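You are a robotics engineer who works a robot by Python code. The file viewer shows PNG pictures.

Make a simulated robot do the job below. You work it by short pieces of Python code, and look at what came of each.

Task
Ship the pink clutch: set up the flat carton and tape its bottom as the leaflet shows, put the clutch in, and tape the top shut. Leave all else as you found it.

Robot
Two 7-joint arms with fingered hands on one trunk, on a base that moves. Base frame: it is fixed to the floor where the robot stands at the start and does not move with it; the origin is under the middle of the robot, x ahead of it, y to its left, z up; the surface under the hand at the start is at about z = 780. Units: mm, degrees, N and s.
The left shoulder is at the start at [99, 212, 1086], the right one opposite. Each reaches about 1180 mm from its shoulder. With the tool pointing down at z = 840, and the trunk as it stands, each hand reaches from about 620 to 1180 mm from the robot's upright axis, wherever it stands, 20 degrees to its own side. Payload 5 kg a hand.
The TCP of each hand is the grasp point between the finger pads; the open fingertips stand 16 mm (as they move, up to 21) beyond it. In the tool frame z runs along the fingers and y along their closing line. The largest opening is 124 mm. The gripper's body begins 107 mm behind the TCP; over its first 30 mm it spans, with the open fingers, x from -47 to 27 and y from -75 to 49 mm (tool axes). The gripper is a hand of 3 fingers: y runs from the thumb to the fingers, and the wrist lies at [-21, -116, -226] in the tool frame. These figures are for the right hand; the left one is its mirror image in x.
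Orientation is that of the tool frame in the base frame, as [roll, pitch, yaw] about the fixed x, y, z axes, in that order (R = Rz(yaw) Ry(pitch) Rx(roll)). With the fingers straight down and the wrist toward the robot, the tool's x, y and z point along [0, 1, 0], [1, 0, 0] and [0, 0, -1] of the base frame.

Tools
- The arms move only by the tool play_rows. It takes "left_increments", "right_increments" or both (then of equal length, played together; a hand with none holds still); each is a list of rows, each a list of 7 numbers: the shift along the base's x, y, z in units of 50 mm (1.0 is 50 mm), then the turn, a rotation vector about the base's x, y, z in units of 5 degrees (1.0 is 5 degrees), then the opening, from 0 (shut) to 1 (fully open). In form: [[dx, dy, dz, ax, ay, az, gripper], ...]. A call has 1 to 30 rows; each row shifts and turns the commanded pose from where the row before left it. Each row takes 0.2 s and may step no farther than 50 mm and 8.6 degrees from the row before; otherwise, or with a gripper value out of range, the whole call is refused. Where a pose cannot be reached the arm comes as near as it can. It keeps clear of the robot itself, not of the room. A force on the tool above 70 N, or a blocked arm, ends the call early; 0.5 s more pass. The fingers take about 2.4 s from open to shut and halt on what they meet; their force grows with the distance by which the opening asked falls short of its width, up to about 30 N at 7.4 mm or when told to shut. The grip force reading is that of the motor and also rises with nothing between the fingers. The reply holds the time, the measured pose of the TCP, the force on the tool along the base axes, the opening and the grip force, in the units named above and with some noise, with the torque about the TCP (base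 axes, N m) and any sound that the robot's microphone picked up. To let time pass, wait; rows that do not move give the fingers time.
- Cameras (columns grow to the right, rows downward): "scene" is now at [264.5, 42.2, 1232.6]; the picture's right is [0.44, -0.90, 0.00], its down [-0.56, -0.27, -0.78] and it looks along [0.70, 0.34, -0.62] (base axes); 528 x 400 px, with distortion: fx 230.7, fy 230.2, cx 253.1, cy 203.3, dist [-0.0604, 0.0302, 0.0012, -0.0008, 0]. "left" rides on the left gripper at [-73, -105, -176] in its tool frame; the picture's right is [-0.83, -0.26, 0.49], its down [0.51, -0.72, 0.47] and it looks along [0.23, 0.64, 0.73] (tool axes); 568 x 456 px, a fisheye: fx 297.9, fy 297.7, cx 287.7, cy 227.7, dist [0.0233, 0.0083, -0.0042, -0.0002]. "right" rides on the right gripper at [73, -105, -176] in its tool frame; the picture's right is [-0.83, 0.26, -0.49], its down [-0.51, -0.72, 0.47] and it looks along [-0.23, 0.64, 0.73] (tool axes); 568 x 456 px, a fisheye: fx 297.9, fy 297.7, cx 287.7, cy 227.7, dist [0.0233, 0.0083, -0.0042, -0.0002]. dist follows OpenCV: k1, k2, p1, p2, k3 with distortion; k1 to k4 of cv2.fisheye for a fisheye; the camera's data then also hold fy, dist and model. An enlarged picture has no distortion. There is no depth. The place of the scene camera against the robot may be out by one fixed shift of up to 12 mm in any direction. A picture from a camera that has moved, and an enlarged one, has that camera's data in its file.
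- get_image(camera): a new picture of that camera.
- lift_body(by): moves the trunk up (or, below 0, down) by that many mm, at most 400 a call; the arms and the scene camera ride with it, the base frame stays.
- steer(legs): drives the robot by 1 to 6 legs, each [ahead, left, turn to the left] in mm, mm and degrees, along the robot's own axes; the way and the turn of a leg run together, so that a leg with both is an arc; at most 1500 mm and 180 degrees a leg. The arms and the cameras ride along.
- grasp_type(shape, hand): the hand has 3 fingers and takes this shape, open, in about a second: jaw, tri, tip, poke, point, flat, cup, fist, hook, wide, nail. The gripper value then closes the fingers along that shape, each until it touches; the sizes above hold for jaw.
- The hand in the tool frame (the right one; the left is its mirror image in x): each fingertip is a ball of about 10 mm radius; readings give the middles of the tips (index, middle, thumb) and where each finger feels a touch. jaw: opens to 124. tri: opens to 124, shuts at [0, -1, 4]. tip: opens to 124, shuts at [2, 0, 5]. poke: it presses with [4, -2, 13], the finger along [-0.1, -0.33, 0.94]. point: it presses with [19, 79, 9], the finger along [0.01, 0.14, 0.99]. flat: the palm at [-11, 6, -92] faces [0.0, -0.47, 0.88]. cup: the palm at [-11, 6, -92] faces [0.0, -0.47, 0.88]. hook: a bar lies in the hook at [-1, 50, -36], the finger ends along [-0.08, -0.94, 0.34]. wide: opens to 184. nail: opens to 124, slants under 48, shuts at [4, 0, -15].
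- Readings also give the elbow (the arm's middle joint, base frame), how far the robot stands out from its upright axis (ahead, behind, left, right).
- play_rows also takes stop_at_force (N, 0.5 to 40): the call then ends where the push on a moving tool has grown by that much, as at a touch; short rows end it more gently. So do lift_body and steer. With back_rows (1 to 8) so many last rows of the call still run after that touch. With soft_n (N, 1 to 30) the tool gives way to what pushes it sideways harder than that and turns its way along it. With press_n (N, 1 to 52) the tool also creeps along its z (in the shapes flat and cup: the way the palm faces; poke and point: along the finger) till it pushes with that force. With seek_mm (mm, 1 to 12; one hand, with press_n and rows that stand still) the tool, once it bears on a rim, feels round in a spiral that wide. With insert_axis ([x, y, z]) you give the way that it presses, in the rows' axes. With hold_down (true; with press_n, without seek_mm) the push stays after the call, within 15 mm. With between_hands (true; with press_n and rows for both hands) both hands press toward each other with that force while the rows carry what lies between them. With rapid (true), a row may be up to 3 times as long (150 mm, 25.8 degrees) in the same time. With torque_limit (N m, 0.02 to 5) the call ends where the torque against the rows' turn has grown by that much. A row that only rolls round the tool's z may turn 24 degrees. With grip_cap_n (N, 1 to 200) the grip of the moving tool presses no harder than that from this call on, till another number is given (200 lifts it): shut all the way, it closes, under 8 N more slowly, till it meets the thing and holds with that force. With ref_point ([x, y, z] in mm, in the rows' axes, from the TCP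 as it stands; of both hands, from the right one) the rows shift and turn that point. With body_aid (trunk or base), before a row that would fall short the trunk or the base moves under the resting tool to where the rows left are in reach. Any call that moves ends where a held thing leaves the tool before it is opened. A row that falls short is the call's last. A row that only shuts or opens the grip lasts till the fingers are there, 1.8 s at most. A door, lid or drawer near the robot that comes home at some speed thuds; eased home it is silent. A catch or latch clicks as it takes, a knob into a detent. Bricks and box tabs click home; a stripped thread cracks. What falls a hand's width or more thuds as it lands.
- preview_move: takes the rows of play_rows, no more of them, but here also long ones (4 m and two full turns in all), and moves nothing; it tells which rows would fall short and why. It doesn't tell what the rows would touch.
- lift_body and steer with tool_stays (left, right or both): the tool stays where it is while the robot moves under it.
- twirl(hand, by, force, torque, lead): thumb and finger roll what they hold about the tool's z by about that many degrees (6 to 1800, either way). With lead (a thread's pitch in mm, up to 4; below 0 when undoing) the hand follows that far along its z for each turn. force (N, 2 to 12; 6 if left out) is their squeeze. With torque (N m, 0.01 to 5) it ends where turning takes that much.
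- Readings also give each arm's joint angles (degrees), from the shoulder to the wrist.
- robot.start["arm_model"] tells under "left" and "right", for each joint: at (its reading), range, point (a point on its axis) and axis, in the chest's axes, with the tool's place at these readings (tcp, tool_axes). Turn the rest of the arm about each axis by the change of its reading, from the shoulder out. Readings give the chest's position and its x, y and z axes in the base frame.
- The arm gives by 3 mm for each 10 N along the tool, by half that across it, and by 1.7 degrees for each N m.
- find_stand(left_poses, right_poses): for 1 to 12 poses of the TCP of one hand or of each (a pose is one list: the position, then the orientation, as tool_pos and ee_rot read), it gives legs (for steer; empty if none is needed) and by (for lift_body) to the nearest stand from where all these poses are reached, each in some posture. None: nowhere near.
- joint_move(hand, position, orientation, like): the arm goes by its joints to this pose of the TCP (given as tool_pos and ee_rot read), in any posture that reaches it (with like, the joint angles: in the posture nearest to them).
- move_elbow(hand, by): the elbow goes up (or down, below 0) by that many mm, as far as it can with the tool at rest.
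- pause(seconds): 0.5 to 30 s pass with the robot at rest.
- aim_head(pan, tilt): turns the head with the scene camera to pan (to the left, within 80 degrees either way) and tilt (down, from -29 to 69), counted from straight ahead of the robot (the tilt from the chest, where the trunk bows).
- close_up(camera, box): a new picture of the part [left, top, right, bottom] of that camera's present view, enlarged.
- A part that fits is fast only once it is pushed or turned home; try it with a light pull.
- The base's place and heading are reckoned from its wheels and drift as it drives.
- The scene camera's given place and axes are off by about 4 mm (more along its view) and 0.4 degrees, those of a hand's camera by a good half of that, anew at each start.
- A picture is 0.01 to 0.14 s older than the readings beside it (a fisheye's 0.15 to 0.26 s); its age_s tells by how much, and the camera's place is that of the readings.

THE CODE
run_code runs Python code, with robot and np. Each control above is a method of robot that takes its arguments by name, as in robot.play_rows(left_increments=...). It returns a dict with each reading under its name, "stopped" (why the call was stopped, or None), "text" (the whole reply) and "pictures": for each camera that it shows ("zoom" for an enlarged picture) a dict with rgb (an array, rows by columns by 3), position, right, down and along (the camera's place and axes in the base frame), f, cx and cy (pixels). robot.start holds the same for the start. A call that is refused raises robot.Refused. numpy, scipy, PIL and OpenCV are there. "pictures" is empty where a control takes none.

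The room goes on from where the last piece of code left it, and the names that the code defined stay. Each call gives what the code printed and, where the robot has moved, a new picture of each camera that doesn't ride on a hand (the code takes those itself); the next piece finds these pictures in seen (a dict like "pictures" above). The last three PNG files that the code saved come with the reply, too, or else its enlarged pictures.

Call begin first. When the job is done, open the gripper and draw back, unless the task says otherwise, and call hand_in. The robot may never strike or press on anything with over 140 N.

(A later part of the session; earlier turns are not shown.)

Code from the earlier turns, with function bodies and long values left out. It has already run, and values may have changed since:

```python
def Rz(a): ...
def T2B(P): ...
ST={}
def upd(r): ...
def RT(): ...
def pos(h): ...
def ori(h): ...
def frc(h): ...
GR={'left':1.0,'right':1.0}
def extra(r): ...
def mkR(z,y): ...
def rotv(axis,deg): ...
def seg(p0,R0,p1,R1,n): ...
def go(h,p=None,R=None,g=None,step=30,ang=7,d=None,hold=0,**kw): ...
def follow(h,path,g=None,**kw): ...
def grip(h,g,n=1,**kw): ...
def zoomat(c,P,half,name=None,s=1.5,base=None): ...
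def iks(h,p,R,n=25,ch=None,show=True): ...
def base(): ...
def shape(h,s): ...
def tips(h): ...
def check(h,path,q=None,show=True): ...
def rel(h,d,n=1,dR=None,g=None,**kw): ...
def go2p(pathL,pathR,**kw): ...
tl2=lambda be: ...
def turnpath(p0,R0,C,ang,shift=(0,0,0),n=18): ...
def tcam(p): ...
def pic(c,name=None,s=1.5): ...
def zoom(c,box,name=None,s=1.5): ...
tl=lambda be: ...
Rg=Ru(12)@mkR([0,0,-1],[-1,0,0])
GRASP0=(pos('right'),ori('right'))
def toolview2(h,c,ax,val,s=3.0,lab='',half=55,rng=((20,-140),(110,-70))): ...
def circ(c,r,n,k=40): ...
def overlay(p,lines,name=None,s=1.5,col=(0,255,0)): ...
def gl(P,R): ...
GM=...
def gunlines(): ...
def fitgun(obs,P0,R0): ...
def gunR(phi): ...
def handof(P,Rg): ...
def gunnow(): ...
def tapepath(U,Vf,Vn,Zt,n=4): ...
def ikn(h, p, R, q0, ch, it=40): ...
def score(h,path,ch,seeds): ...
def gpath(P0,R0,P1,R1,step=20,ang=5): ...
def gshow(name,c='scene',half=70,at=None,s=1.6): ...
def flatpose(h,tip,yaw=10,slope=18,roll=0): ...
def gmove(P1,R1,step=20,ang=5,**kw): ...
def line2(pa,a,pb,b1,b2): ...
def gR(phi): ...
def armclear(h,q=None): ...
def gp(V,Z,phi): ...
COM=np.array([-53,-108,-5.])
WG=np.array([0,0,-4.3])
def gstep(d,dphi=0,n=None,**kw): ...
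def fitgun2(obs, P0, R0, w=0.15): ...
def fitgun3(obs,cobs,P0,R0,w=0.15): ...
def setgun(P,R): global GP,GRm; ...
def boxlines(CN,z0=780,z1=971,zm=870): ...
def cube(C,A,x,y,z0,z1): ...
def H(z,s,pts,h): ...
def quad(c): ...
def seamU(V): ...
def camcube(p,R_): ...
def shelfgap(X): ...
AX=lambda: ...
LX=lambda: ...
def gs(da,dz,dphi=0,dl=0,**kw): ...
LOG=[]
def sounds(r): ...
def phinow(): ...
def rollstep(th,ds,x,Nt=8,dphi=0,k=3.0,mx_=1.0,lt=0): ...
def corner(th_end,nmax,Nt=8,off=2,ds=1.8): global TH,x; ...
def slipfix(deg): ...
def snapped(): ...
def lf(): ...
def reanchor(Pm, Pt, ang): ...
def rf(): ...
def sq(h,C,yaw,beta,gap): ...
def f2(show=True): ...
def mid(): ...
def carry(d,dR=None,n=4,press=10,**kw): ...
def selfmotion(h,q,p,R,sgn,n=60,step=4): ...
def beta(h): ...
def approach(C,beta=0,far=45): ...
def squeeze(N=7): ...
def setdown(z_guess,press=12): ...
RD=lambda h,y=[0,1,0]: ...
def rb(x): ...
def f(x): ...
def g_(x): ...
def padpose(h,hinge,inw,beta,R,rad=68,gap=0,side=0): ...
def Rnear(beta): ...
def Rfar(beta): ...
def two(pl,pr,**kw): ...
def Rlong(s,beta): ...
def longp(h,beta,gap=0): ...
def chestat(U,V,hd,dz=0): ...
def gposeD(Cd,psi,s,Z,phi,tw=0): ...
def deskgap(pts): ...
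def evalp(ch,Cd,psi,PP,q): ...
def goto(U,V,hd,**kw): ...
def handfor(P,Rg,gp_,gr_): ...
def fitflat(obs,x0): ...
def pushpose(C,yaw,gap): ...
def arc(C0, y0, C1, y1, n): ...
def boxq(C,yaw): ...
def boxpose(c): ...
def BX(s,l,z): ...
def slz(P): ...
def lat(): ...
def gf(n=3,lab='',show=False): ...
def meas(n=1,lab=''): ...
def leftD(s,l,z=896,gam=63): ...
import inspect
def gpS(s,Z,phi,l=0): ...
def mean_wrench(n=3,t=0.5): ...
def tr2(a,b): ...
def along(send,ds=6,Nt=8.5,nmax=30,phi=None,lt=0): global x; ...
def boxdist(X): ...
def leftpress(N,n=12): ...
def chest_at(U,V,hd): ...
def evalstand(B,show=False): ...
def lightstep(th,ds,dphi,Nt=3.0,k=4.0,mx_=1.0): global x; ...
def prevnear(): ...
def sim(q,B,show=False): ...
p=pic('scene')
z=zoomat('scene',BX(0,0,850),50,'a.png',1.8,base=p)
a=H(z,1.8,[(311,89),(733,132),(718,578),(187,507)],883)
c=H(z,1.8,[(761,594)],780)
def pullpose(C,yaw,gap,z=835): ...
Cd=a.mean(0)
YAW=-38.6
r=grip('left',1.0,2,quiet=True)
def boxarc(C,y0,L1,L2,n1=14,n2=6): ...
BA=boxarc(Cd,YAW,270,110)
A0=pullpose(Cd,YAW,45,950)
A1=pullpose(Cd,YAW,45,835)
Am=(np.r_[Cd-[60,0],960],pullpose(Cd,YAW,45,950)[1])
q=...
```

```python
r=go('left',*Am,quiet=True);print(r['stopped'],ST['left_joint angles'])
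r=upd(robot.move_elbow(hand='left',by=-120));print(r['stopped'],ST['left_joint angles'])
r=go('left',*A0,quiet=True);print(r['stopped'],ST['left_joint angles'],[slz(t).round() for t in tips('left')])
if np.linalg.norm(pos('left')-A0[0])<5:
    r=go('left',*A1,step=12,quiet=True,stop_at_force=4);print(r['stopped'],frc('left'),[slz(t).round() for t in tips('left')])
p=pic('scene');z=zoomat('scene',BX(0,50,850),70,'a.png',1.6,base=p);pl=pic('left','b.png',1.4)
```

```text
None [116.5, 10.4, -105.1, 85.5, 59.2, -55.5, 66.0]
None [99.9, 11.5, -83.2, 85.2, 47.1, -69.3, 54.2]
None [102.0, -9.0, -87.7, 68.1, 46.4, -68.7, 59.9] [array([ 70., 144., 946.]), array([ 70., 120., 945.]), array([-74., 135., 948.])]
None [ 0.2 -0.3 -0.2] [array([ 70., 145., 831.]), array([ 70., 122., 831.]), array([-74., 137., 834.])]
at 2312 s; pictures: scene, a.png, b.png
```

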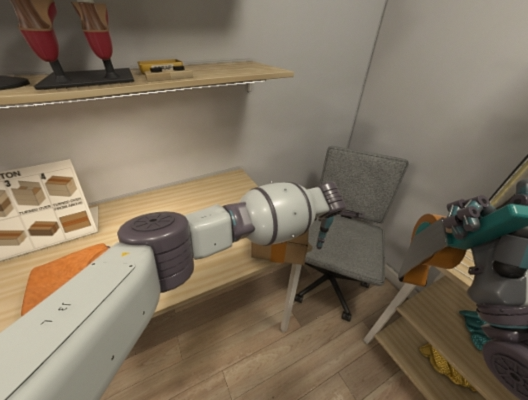

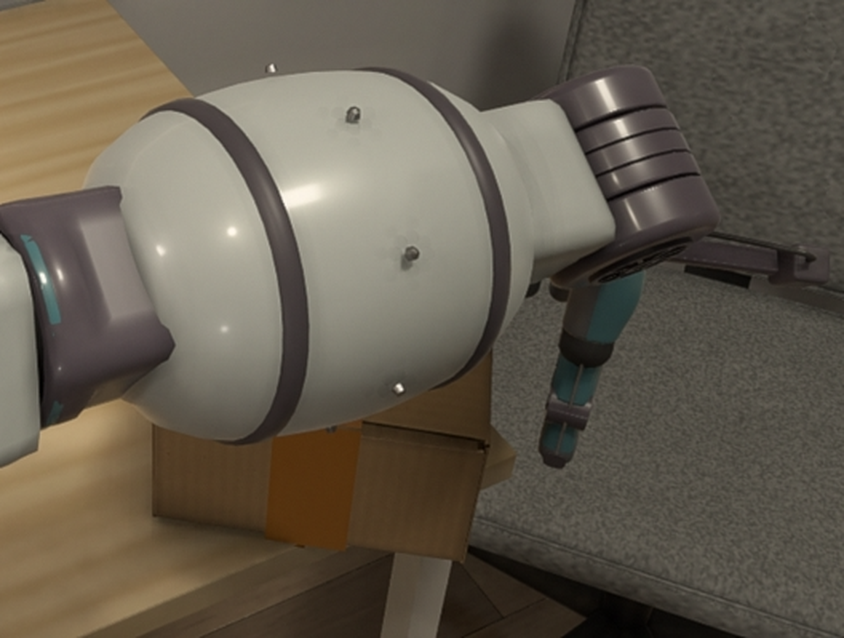

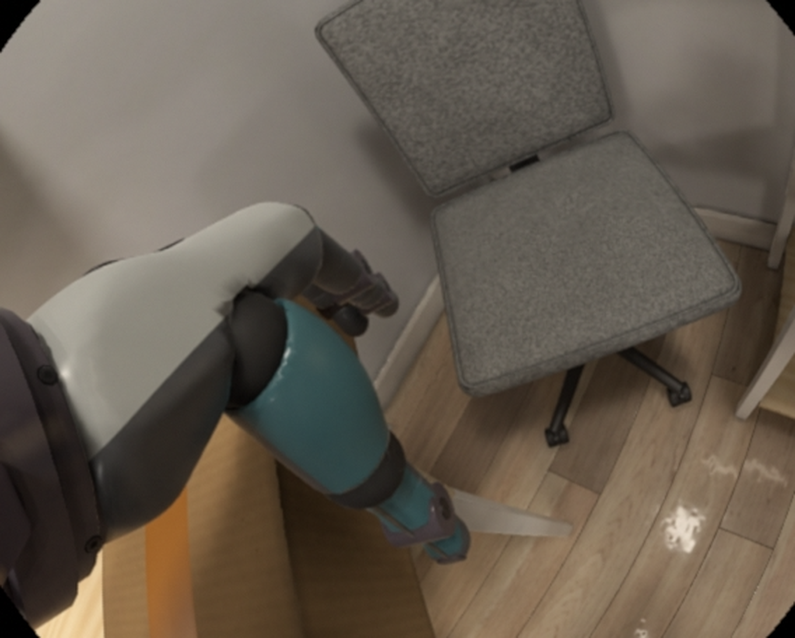

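```python
def pp(C,y,gap=19):
    p_,R_=pullpose(C,y,gap);return p_,Rz(-6)@R_
r=go('left',*pp(Cd,YAW,24),step=8,ang=3,quiet=True);print(frc('left'))
def pushto(i0,i1,C0,y0):
    path=[];prev=pp(C0,y0)
    prev=(pos('left'),ori('left'))
    for C,y in BA[i0:i1]:
        nx=pp(C,y);path+=seg(*prev,*nx,3);prev=nx
    r=follow('left',path,quiet=True,stop_at_force=9);print(r['stopped'],frc('left'),pos('left'))
pushto(0,5,Cd,YAW)
p=pic('scene');overlay(p,boxlines(boxq(*BA[4]),780,883,883),'a.png',2);pl=pic('left');overlay(pl,boxlines(boxq(*BA[4]),780,883,883),'b.png',1.4)
```

```text
[ 0.6  0.5 -0.2]
None [1.5 0.7 1. ] [1218.8   96.2  836.1]
at 2317 s; pictures: scene, a.png, b.png
```

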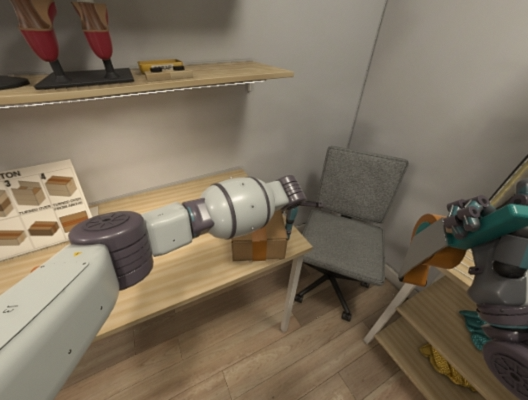

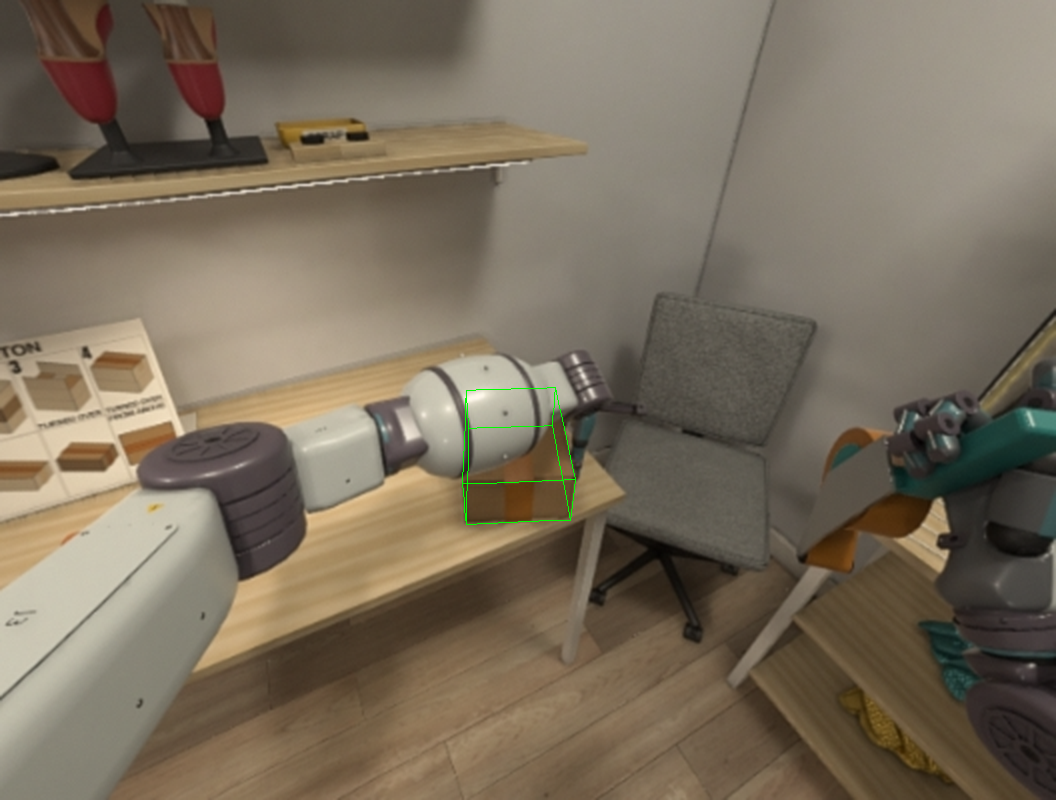

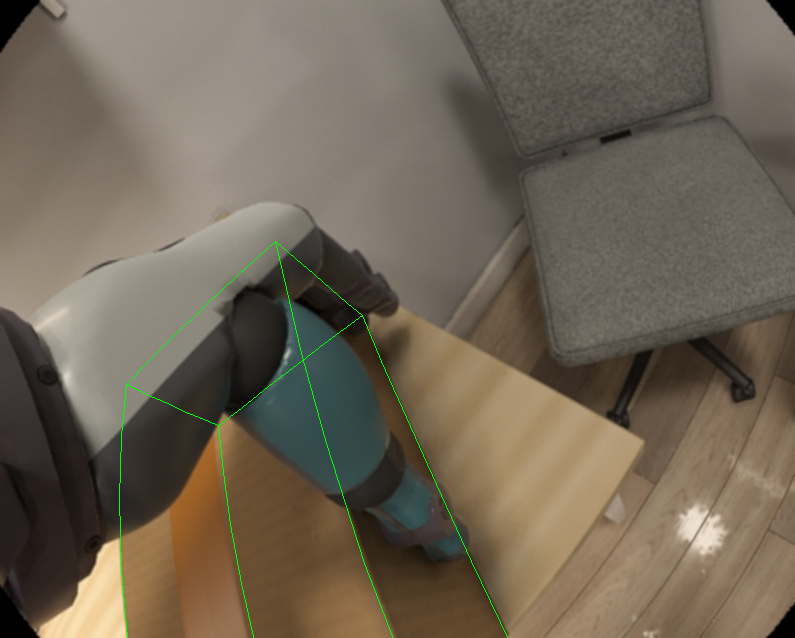

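```python
pushto(5,14,Cd,YAW);pushto(14,20,Cd,YAW)
r=rel('left',[25,0,0],3,quiet=True);r=rel('left',[0,0,125],6,quiet=True);print(r['stopped'],frc('left'),pos('left'))
Cd,YAW=BA[-1]
p=pic('scene');overlay(p,boxlines(boxq(Cd,YAW),780,883,883),'a.png',2);pl=pic('left');overlay(pl,boxlines(boxq(Cd,YAW),780,883,883),'b.png',1.4)
```

```text
None [ 1.6 -0.8  0.8] [1061.2  179.2  834.9]
None [ 1.5 -1.   0.3] [949.3 180.2 834.3]
None [-0.3  0.1  0.1] [973.2 180.  958.8]
at 2333 s; pictures: scene, a.png, b.png
```

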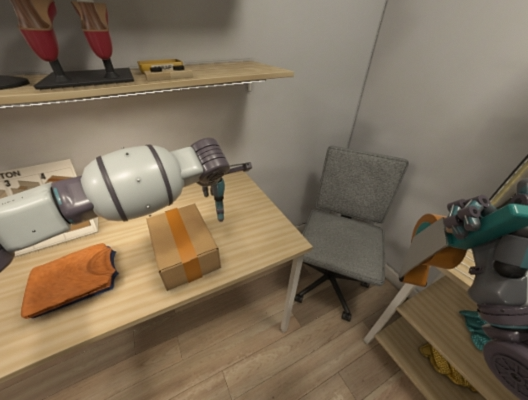

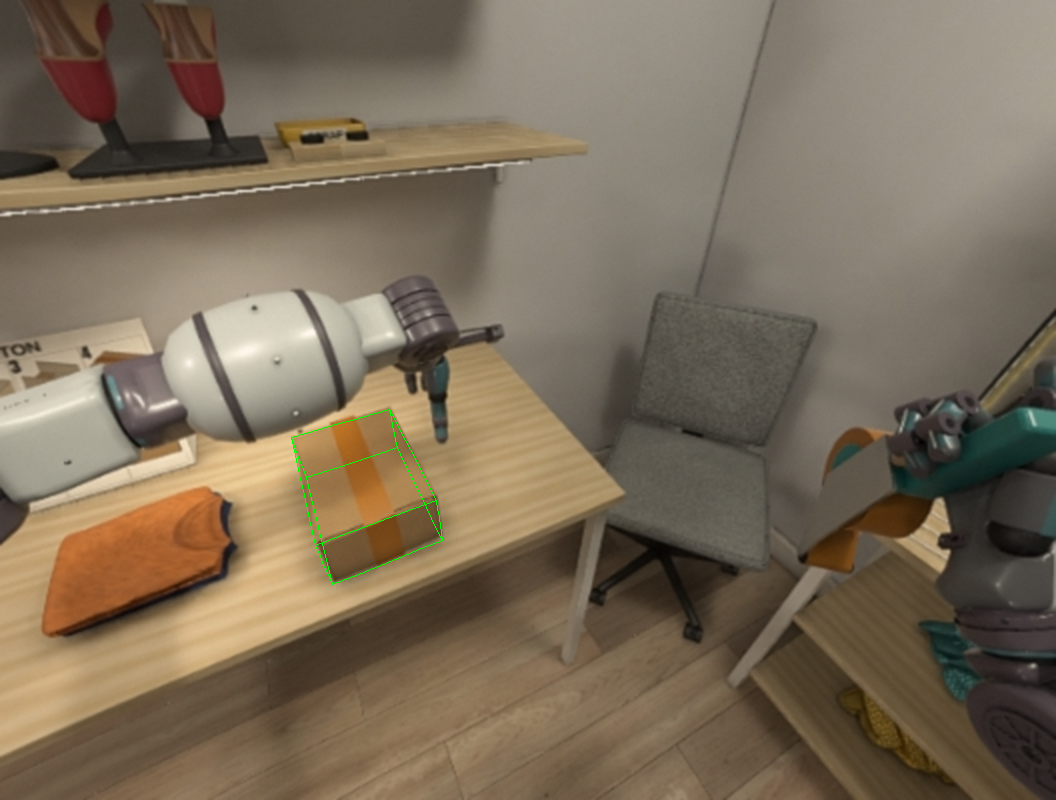

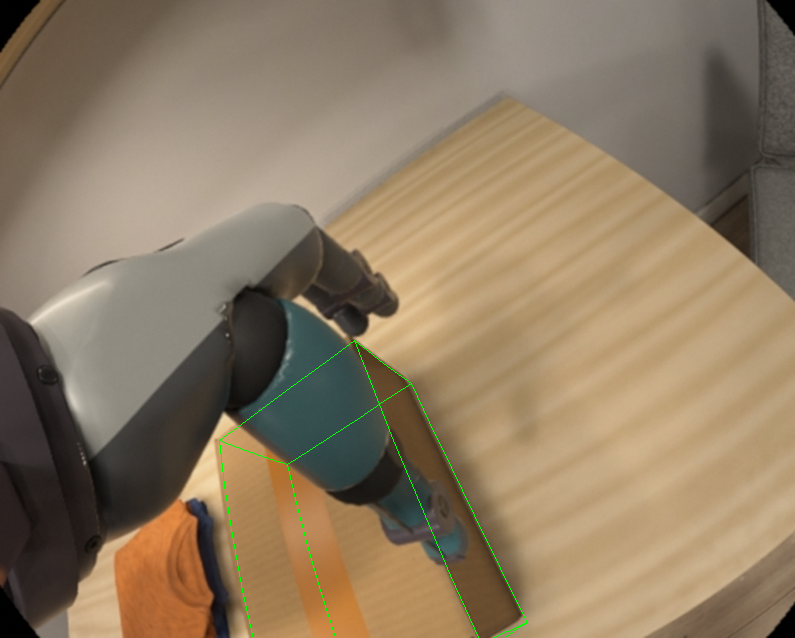

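```python
b=base();Q=Rz(b[2]-90)
pL=np.r_[b[:2],0]+Q@[-330,560,1010];RL=Q@mkR([0,0.45,-1],[0,1,0])
path=seg(pos('left'),ori('left'),pos('left')+[0,0,50],ori('left'),2);path+=seg(*path[-1],pL,RL,16);check('left',path)
r=follow('left',path,quiet=True);print(r['stopped'],ST['left_joint angles'],pos('left'))
r=upd(robot.move_elbow(hand='left',by=-200));print(ST['left_joint angles'],ST['stands out'] if 'stands out' in ST else None)
PD=np.array([1168,169,811.]);hp,hR=handof(PD,np.eye(3));print(hp,hR.round(2))
ch=chest_at(925,-627,90);iks('right',hp,hR,ch=ch)
print(GM,COM,WG,GRASP0)
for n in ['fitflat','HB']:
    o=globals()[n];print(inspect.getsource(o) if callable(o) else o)
```

```text
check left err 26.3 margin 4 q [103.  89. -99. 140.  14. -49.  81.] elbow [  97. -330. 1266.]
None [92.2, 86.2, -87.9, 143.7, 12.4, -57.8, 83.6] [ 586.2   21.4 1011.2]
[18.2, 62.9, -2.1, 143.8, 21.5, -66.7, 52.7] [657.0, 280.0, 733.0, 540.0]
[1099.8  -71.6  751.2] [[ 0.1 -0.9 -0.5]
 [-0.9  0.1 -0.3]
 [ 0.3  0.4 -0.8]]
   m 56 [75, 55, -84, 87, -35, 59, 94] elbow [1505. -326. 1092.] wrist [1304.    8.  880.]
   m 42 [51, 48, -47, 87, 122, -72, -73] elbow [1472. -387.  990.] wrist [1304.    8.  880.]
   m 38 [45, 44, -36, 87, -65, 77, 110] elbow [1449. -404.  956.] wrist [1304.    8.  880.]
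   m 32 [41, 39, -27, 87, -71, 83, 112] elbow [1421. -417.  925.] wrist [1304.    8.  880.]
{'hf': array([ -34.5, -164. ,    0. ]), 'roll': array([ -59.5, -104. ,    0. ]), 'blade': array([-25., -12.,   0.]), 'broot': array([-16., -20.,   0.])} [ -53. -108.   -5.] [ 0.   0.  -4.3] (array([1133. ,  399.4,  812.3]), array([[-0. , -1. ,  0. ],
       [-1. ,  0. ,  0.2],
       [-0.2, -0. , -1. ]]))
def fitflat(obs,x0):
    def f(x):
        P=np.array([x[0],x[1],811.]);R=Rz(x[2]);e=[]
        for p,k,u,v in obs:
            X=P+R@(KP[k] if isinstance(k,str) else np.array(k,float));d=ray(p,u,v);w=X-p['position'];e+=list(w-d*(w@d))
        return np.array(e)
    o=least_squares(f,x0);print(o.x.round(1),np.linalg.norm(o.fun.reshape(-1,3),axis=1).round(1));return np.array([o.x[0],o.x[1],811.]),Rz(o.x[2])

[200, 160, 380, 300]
at 2341 s; pictures: scene
```

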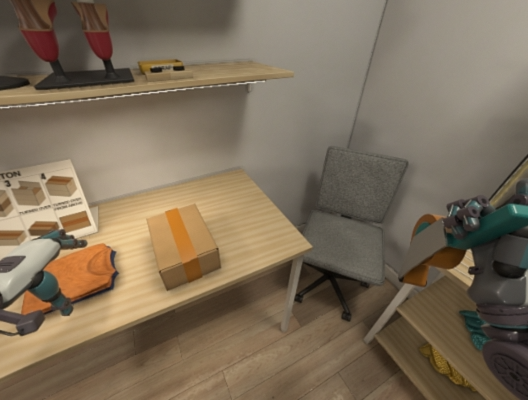

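```python
r=upd(robot.steer(legs=[[0,0,15.8]]));r=goto(925,-627,90)
r=upd(robot.aim_head(pan=-12,tilt=38))
p=pic('scene');overlay(p,[[[300,-7,780],[1270,-7,780],[1270,640,780]]]+boxlines(boxq(Cd,YAW),780,883,883),'a.png',2)
zc=zoomat('scene',[1270,-7,780],25,None,base=p);overlay(zc,[[[1200,-7,780],[1270,-7,780],[1270,100,780]]],'b.png',1.4)
ze=zoomat('scene',[700,-7,780],25,None,base=p);overlay(ze,[[[600,-7,780],[800,-7,780]]],'c.png',1.4)
print(gunnow()[0],ST['right_joint angles'])
```

```text
None [ 922.9 -630.4   90.6]
[1378.1 -192.2  973.3] [-18.8, 27.2, 34.3, 143.1, 40.2, 15.5, 99.1]
at 2346 s; pictures: scene, a.png, b.png, c.png
```

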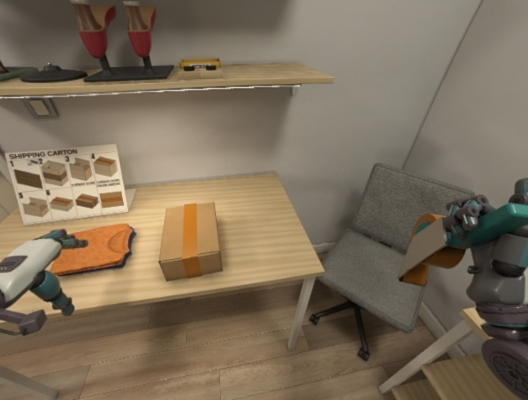

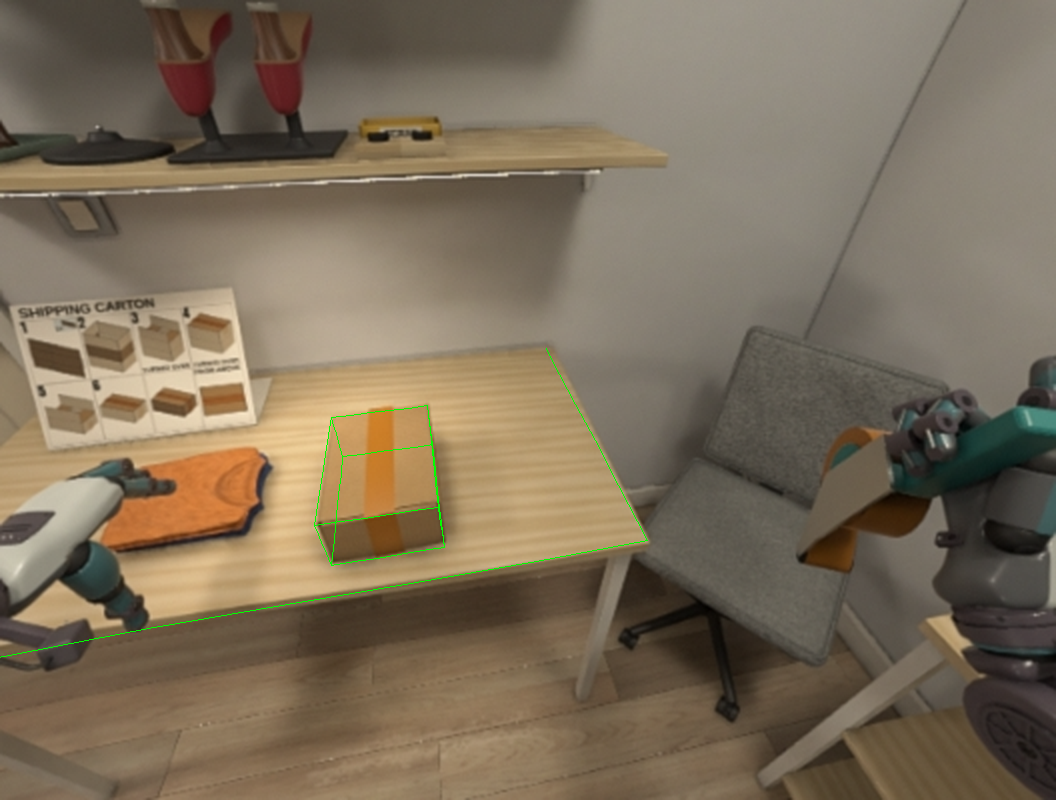

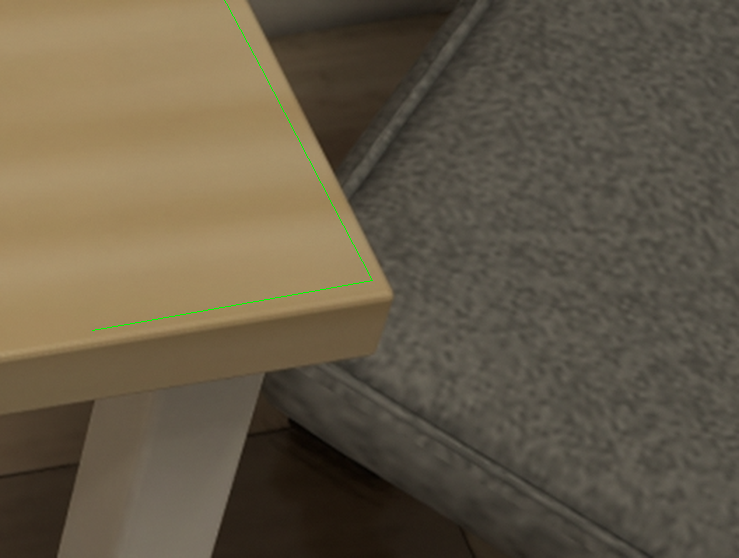

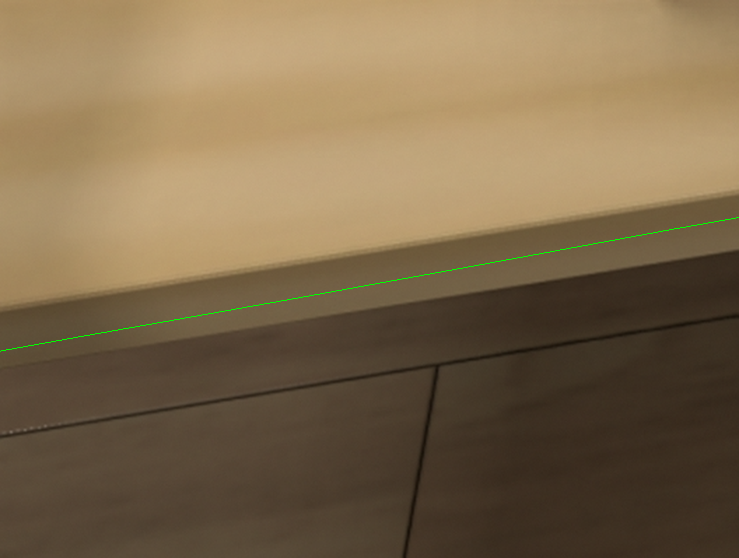

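```python
c=H(zc,1.4,[(393,296)],780)[0];e=H(ze,1.4,[(0,308),(738,192)],780);print(c,e)
ang=np.degrees(np.arctan2(*(c-e.mean(0))[::-1]));print(ang)
CB=T2B(np.r_[Cd,0]);reanchor(c,[1270,-7],ang)
p=pic('scene');z=zoomat('scene',[840,180,850],55,None,1.6,base=p);overlay(z,boxlines(boxq(Cd,0),780,883,883),'a.png',1.6)
A=gunnow();Rm=Rz(-15)@gunR(-60)
W=[A,(np.array([1290,60,980.]),Rz(-20)@gunR(-55)),(np.array([1230,140,940.]),Rz(-5)@rotv([0,1,0],-45)@gunR(-85)),(np.array([1168,160,880.]),np.eye(3)),(PD,np.eye(3))]
print(gunR(-90).round(2),(rotv([0,1,0],-90)@gunR(-90)).round(2))
q=np.array(ST['right_joint angles'])
for a_,b_ in zip(W[:-1],W[1:]):
    path=gpath(*a_,*b_);q,e,m=check('right',path,q);print('    hand',path[-1][0].round())
```

```text
[1272.7  -12.1] [[622.8   3. ]
 [773.3  -0.8]]
-1.3162194809957786
{'o': array([485.7,  69.7,   0. ]), 'a': np.float64(-19.37621948099578)} [ 934.5 -633.1   91.9]
[[ 0.  0.  1.]
 [-0.  1.  0.]
 [-1. -0.  0.]] [[ 1.  0.  0.]
 [-0.  1.  0.]
 [-0. -0.  1.]]
check right err 9.7 margin 4 q [ 15.  31.  -0. 119.  23.  42.  84.] elbow [1392. -580.  868.]
    hand [1180.  -68. 1174.]
check right err 0.0 margin 27 q [ 36.  51. -29.  95. -15.  72.  92.] elbow [1501. -453.  976.]
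    hand [1105.  -84.  961.]
check right err 0.0 margin 44 q [ 55.  55. -50.  96. -53.  67. 112.] elbow [1517. -379. 1038.]
    hand [1100.  -81.  820.]
check right err 0.0 margin 47 q [ 53.  51. -52.  87. -54.  68. 106.] elbow [1492. -372. 1008.]
    hand [1100.  -72.  751.]
at 2346 s; pictures: a.png
```

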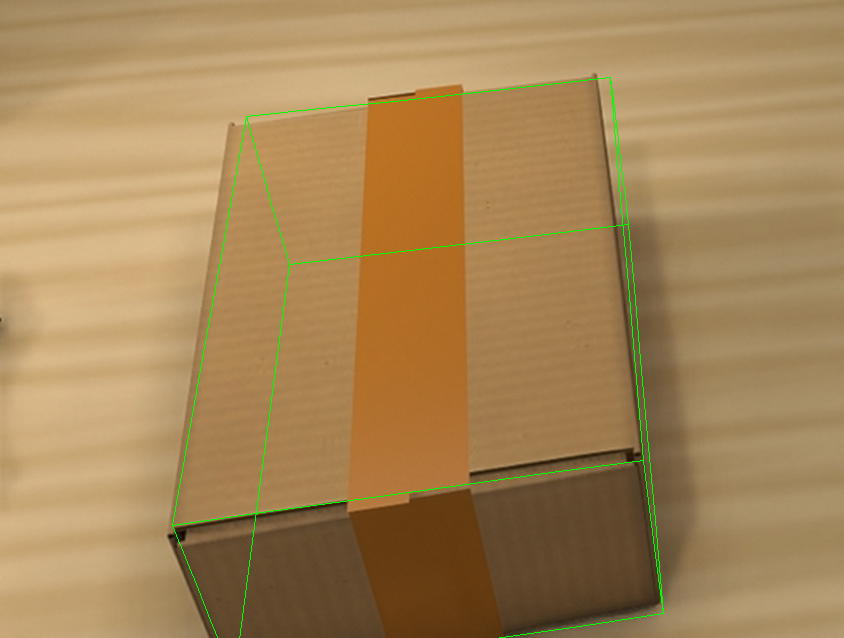

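```python
Cd=np.array([835.,178.]);YAW=0.0
for b_ in W[1:4]:
    r=gmove(*b_,step=15,ang=4,quiet=True);sounds(r);print(r['stopped'],ST['right_joint angles'],frc('right'))
    if r['stopped']:break
P,R=gunnow();p=pic('scene');z=zoomat('scene',P+R@[-30,-130,0],75,None,1.6,base=p)
overlay(z,gl(P,R)+[[[900,-7,780],[1270,-7,780],[1270,200,780]]],'a.png',1.6)
pr=pic('right');overlay(pr,gl(P,R)+[[[900,-7,780],[1270,-7,780],[1270,200,780]]],'b.png',1.6)
pl=pic('left');overlay(pl,gl(P,R),'c.png',1.6)
```

```text
None [15.5, 29.2, 0.6, 118.2, 20.2, 41.6, 87.6] [-0.   0.7 -4. ]
None [35.5, 49.9, -27.6, 95.2, -15.5, 72.4, 92.8] [-0.4  0.5 -4.3]
None [53.5, 54.5, -48.1, 95.6, -54.1, 67.9, 112.5] [ 0.3 -0.5 -4. ]
at 2357 s; pictures: scene, a.png, b.png, c.png
```

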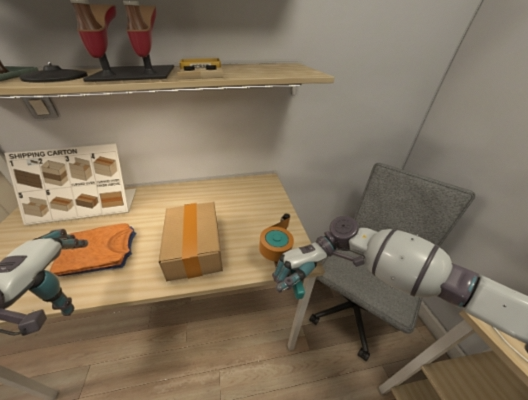

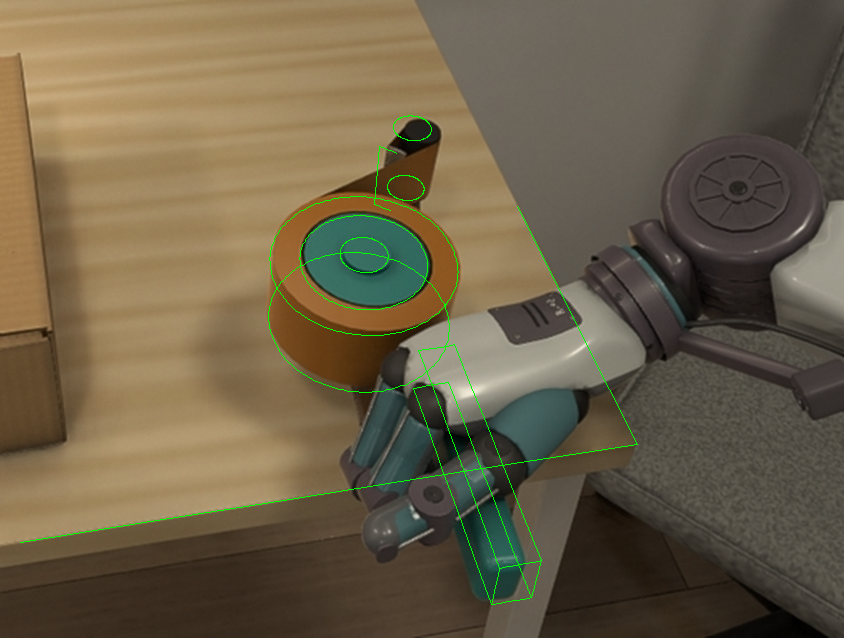

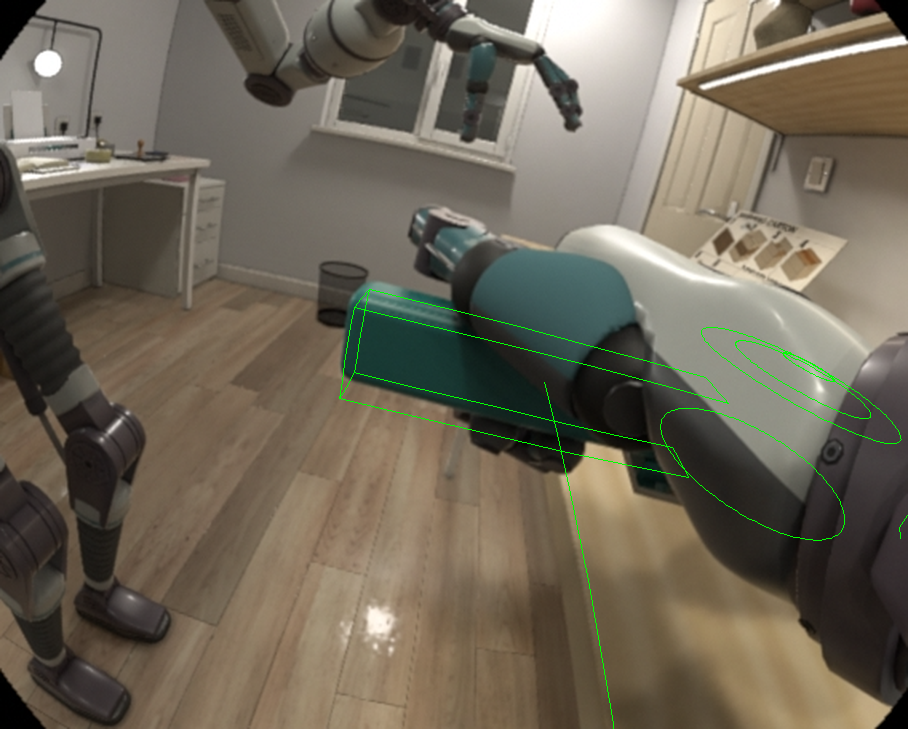

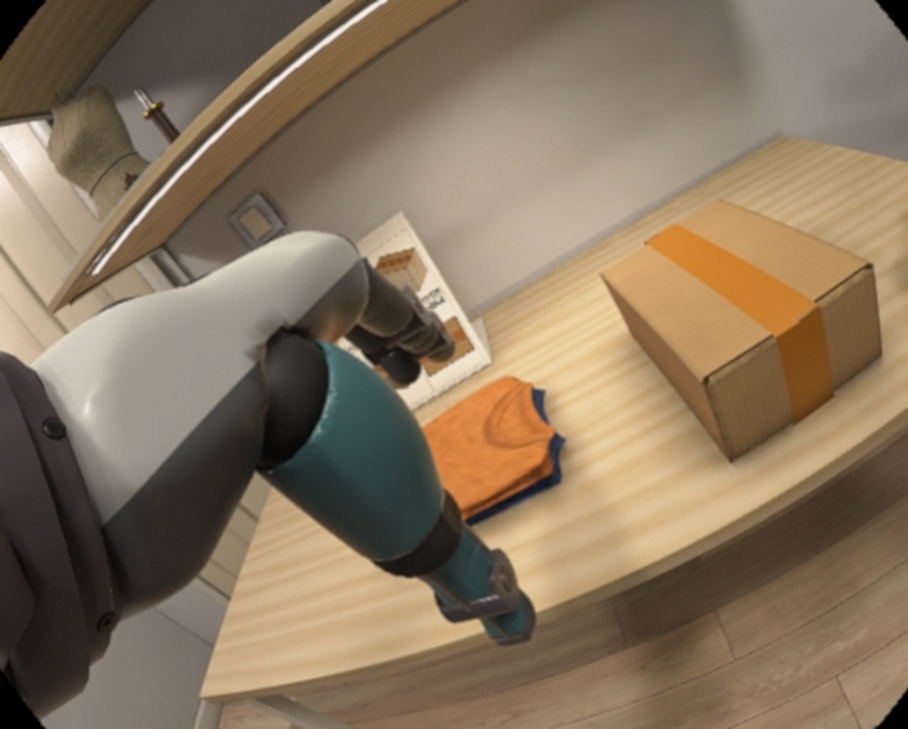

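```python
P,R=gunnow();print(P,R.round(2));print('tips at lay-down',(tips('right')+PD-P).round())
for lab,t in zip('imt',ST['right_touch']): print(lab,(pos('right')+ori('right')@np.array(t)+PD-P).round())
r=gmove(PD+[0,-4,22],np.eye(3),step=10,quiet=True,stop_at_force=4);print(r['stopped'],frc('right'))
P,R=gunnow();p=pic('scene');z=zoomat('scene',P+R@[-30,-170,0],45,None,1.6,base=p)
overlay(z,gl(P,R)+[[[900,-7,780],[1270,-7,780],[1270,200,780]]],'a.png',1.6)
pr=pic('right','b.png',1.6)
```

```text
[1167.1  159.7  880. ] [[ 1. -0. -0.]
 [ 0.  1. -0.]
 [ 0.  0.  1.]]
tips at lay-down [[1131.  -67.  789.]
 [1133.  -42.  788.]
 [1075. -108.  842.]]
i [1132.  -67.  794.]
m [1135.  -42.  794.]
t [1141.  -77.  828.]
None [ 0.2 -0.3 -3.5]
at 2359 s; pictures: scene, a.png, b.png
```

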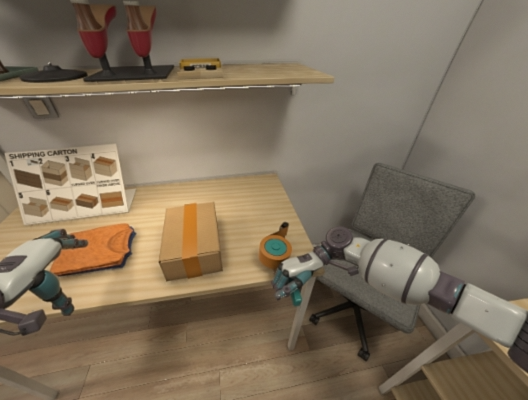

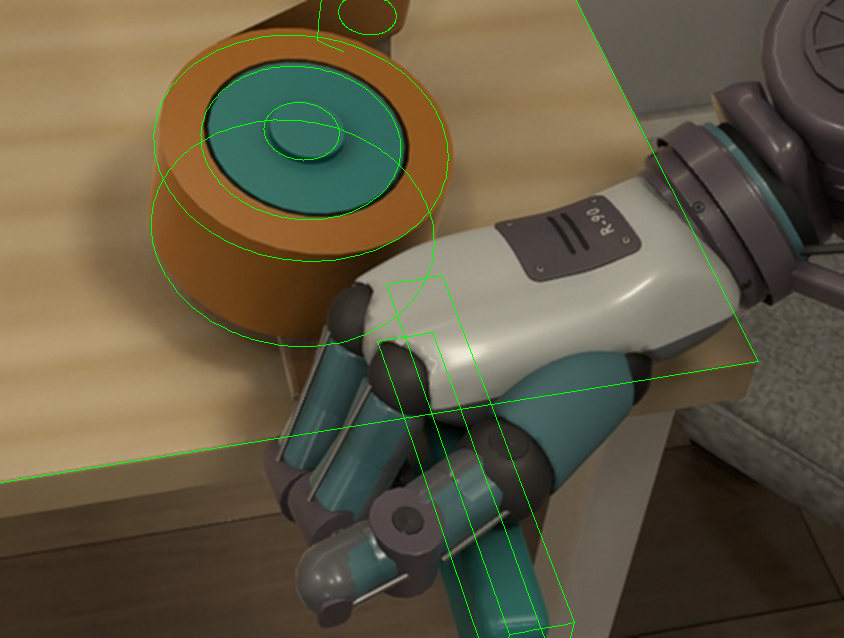

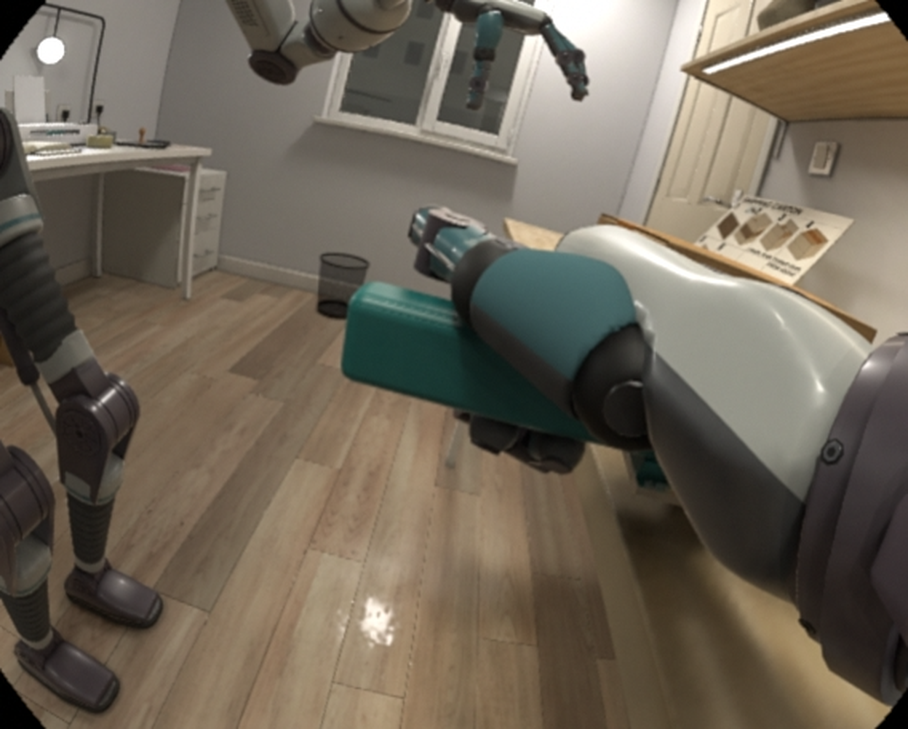

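```python
r=gmove(PD+[0,0,12],np.eye(3),step=5,quiet=True)
for i in range(16):
    F,T,Pm,_=mean_wrench(2);P,R=gunnow()
    Tg=T+np.cross((pos('right')-(P+R@COM))/1000,F)
    print(Pm.round(1),F.round(1),'torque about gun COM',Tg.round(2))
    if F[2]>-0.8:break
    r=rel('right',[0,0,-2],2,quiet=True);sounds(r)
pr=pic('right','b.png',1.6)
p=pic('scene');z=zoomat('scene',P+R@[-30,-120,0],55,None,1.6,base=p);overlay(z,gl(PD,np.eye(3)),'a.png',1.6)
```

```text
[1169.8  167.9  823.7] [ 0.2 -0.5 -3.8] torque about gun COM [-0.1 -0.   0. ]
[1168.6  168.9  820. ] [ 0.1  0.1 -4.2] torque about gun COM [ 0. -0.  0.]
[1168.9  167.3  819.1] [-0.3  0.1 -3.9] torque about gun COM [ 0.   0.  -0.1]
[1168.2  168.9  816.1] [-0.1 -0.4 -4. ] torque about gun COM [-0. -0.  0.]
[1169.3  168.1  814.5] [ 0.1  0.2 -4.2] torque about gun COM [ 0. -0.  0.]
[1168.6  169.4  812.3] [ 0.4 -0.3 -3.8] torque about gun COM [-0.   0.   0.1]
[1167.3  168.   811.9] [-0.2  0.2 -4. ] torque about gun COM [ 0. -0. -0.]
[1168.9  168.   808.9] [-0.1  0.3 -2.8] torque about gun COM [ 0.1 -0.  -0. ]
[1168.7  168.6  809.9] [-0.2  0.3  1.2] torque about gun COM [-0.3 -0.2 -0. ]
at 2374 s; pictures: scene, b.png, a.png
```

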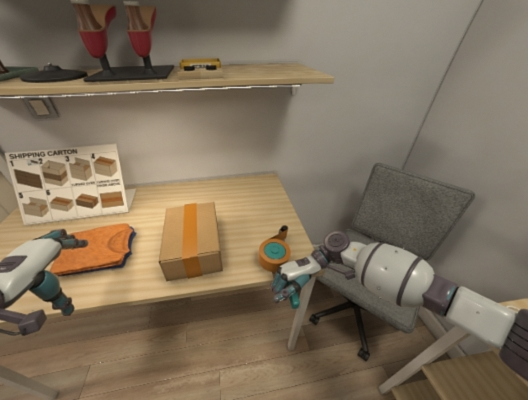

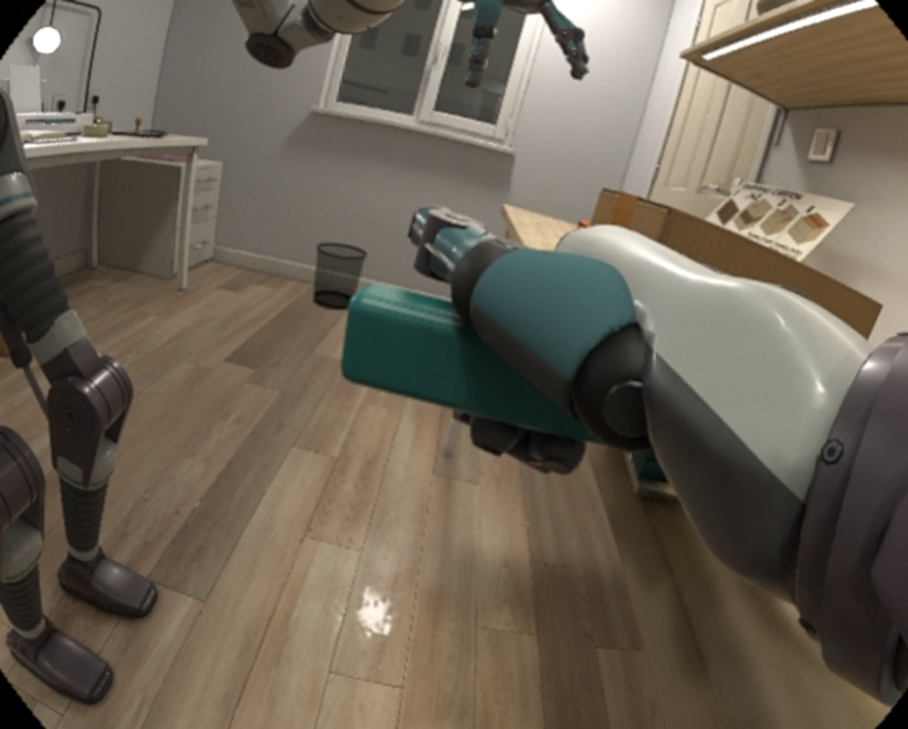

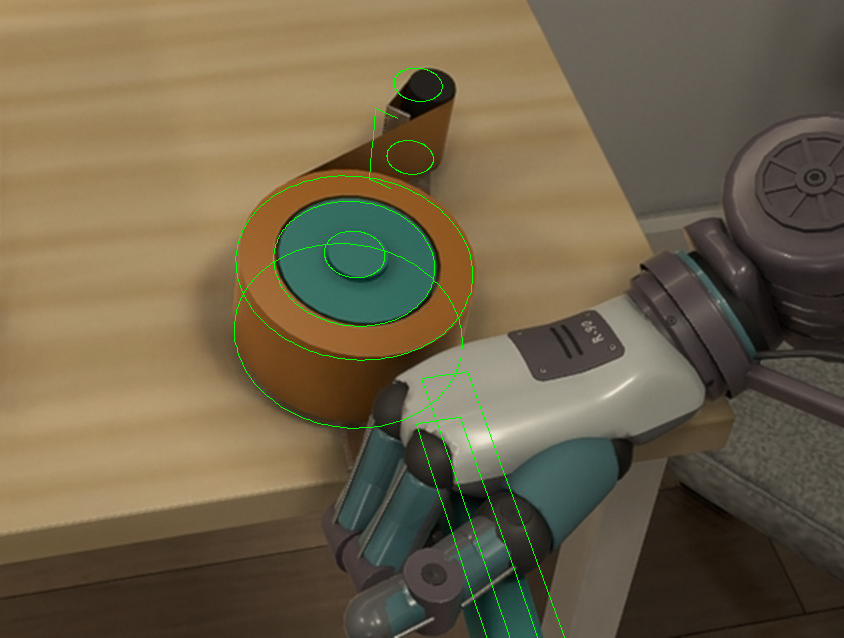

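```python
P,R=gunnow();ref=P+R@[-24,-170,-30]
r=rel('right',[0,0,0.3],2,dR=rotv([1,0,0],-1.2),quiet=True,ref_point=(RT()@(ref-pos('right'))).tolist())
F,T,Pm,_=mean_wrench(2);print(F,(T+np.cross((pos('right')-(P+R@COM))/1000,F)).round(2),GR['right'],ST['right_finger_gap'])
for g in (0.12,0.25,0.45,0.7,1.0):
    r=grip('right',g,2,quiet=True);sounds(r);print(g,r['stopped'],frc('right'),ST['right_finger_gap'],tips('right').round().tolist())
pr=pic('right','b.png',1.6)
p=pic('scene');z=zoomat('scene',P+R@[-30,-140,0],65,None,1.6,base=p);overlay(z,gl(PD,np.eye(3)),'a.png',1.6)
```

```text
[-0.6 -0.4 -2.6] [ 0.2 -0.1 -0. ] 0.0 5.6
0.12 None [0.6 0.1 2.1] 11.4 [[1126.0, -68.0, 785.0], [1129.0, -43.0, 785.0], [1074.0, -107.0, 840.0]]
0.25 None [-1.7 -0.2  1.7] 11.0 [[1129.0, -67.0, 786.0], [1130.0, -42.0, 785.0], [1074.0, -106.0, 840.0]]
0.45 None [-0.8 -0.2  3.8] 20.1 [[1104.0, -68.0, 790.0], [1106.0, -45.0, 782.0], [1073.0, -106.0, 838.0]]
0.7 None [ 0.2 -1.   2.4] 28.0 [[1092.0, -68.0, 790.0], [1087.0, -46.0, 778.0], [1072.0, -105.0, 840.0]]
1.0 None [-0.5 -0.2  2.3] 39.7 [[1072.0, -70.0, 789.0], [1063.0, -46.0, 776.0], [1071.0, -106.0, 840.0]]
at 2381 s; pictures: scene, b.png, a.png
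```

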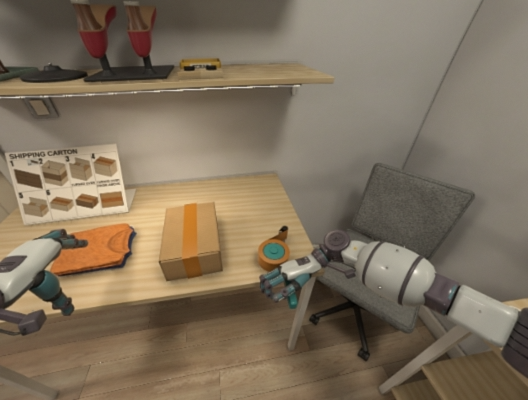

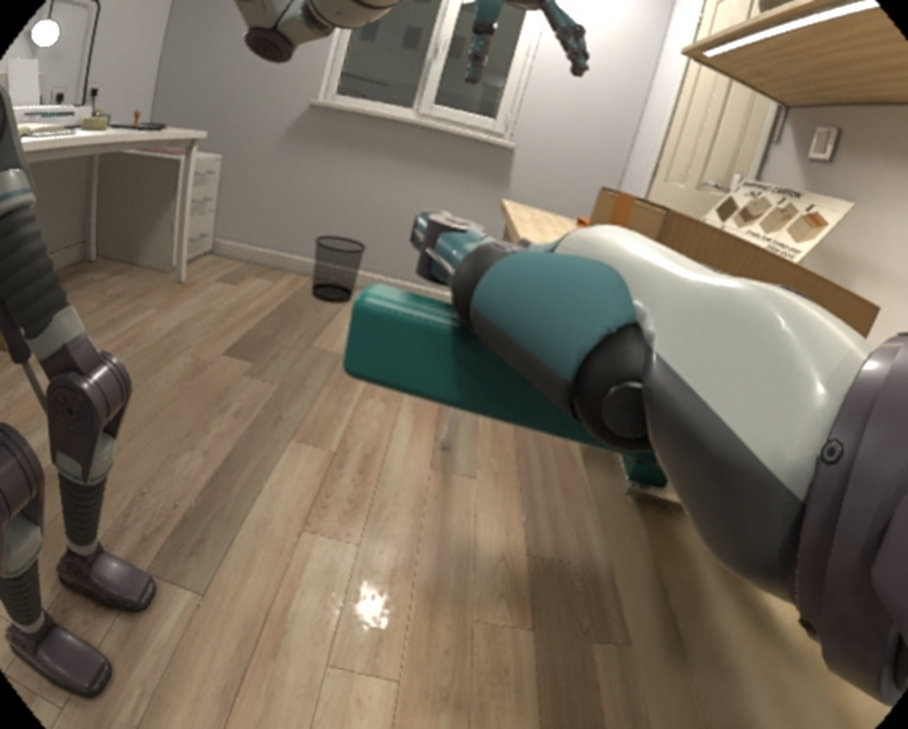

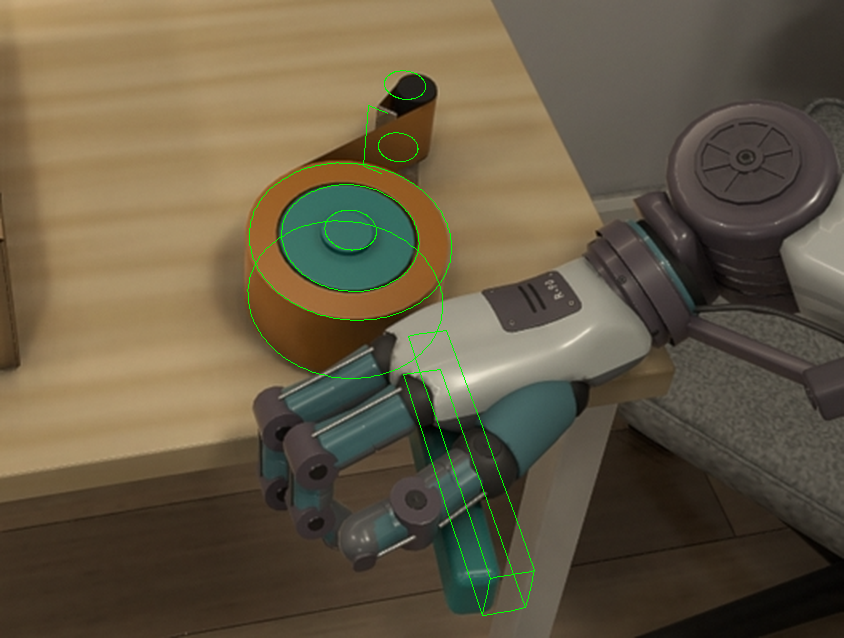

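```python
r=rel('right',[0,-2,24],8,quiet=True);sounds(r);print(frc('right'))
r=rel('right',[0,-6,130],10,quiet=True);sounds(r);print(r['stopped'],frc('right'))
r=rel('right',[110,0,40],6,quiet=True)
p=pic('scene');z=zoomat('scene',PD+[-30,-140,0],60,None,1.6,base=p);overlay(z,gl(PD,np.eye(3)),'a.png',1.6);print(Rg,pos('right'),ST['right_joint angles'])
```

```text
[ 0.3 -0.1 -0.2]
None [ 0.7  0.4 -0.1]
[[ 0.  -1.   0. ]
 [-1.   0.   0.2]
 [-0.2  0.  -1. ]] [1209.8  -80.   944.7] [56.7, 66.2, -42.3, 97.5, -43.2, 77.1, 114.5]
at 2387 s; pictures: scene, a.png
```

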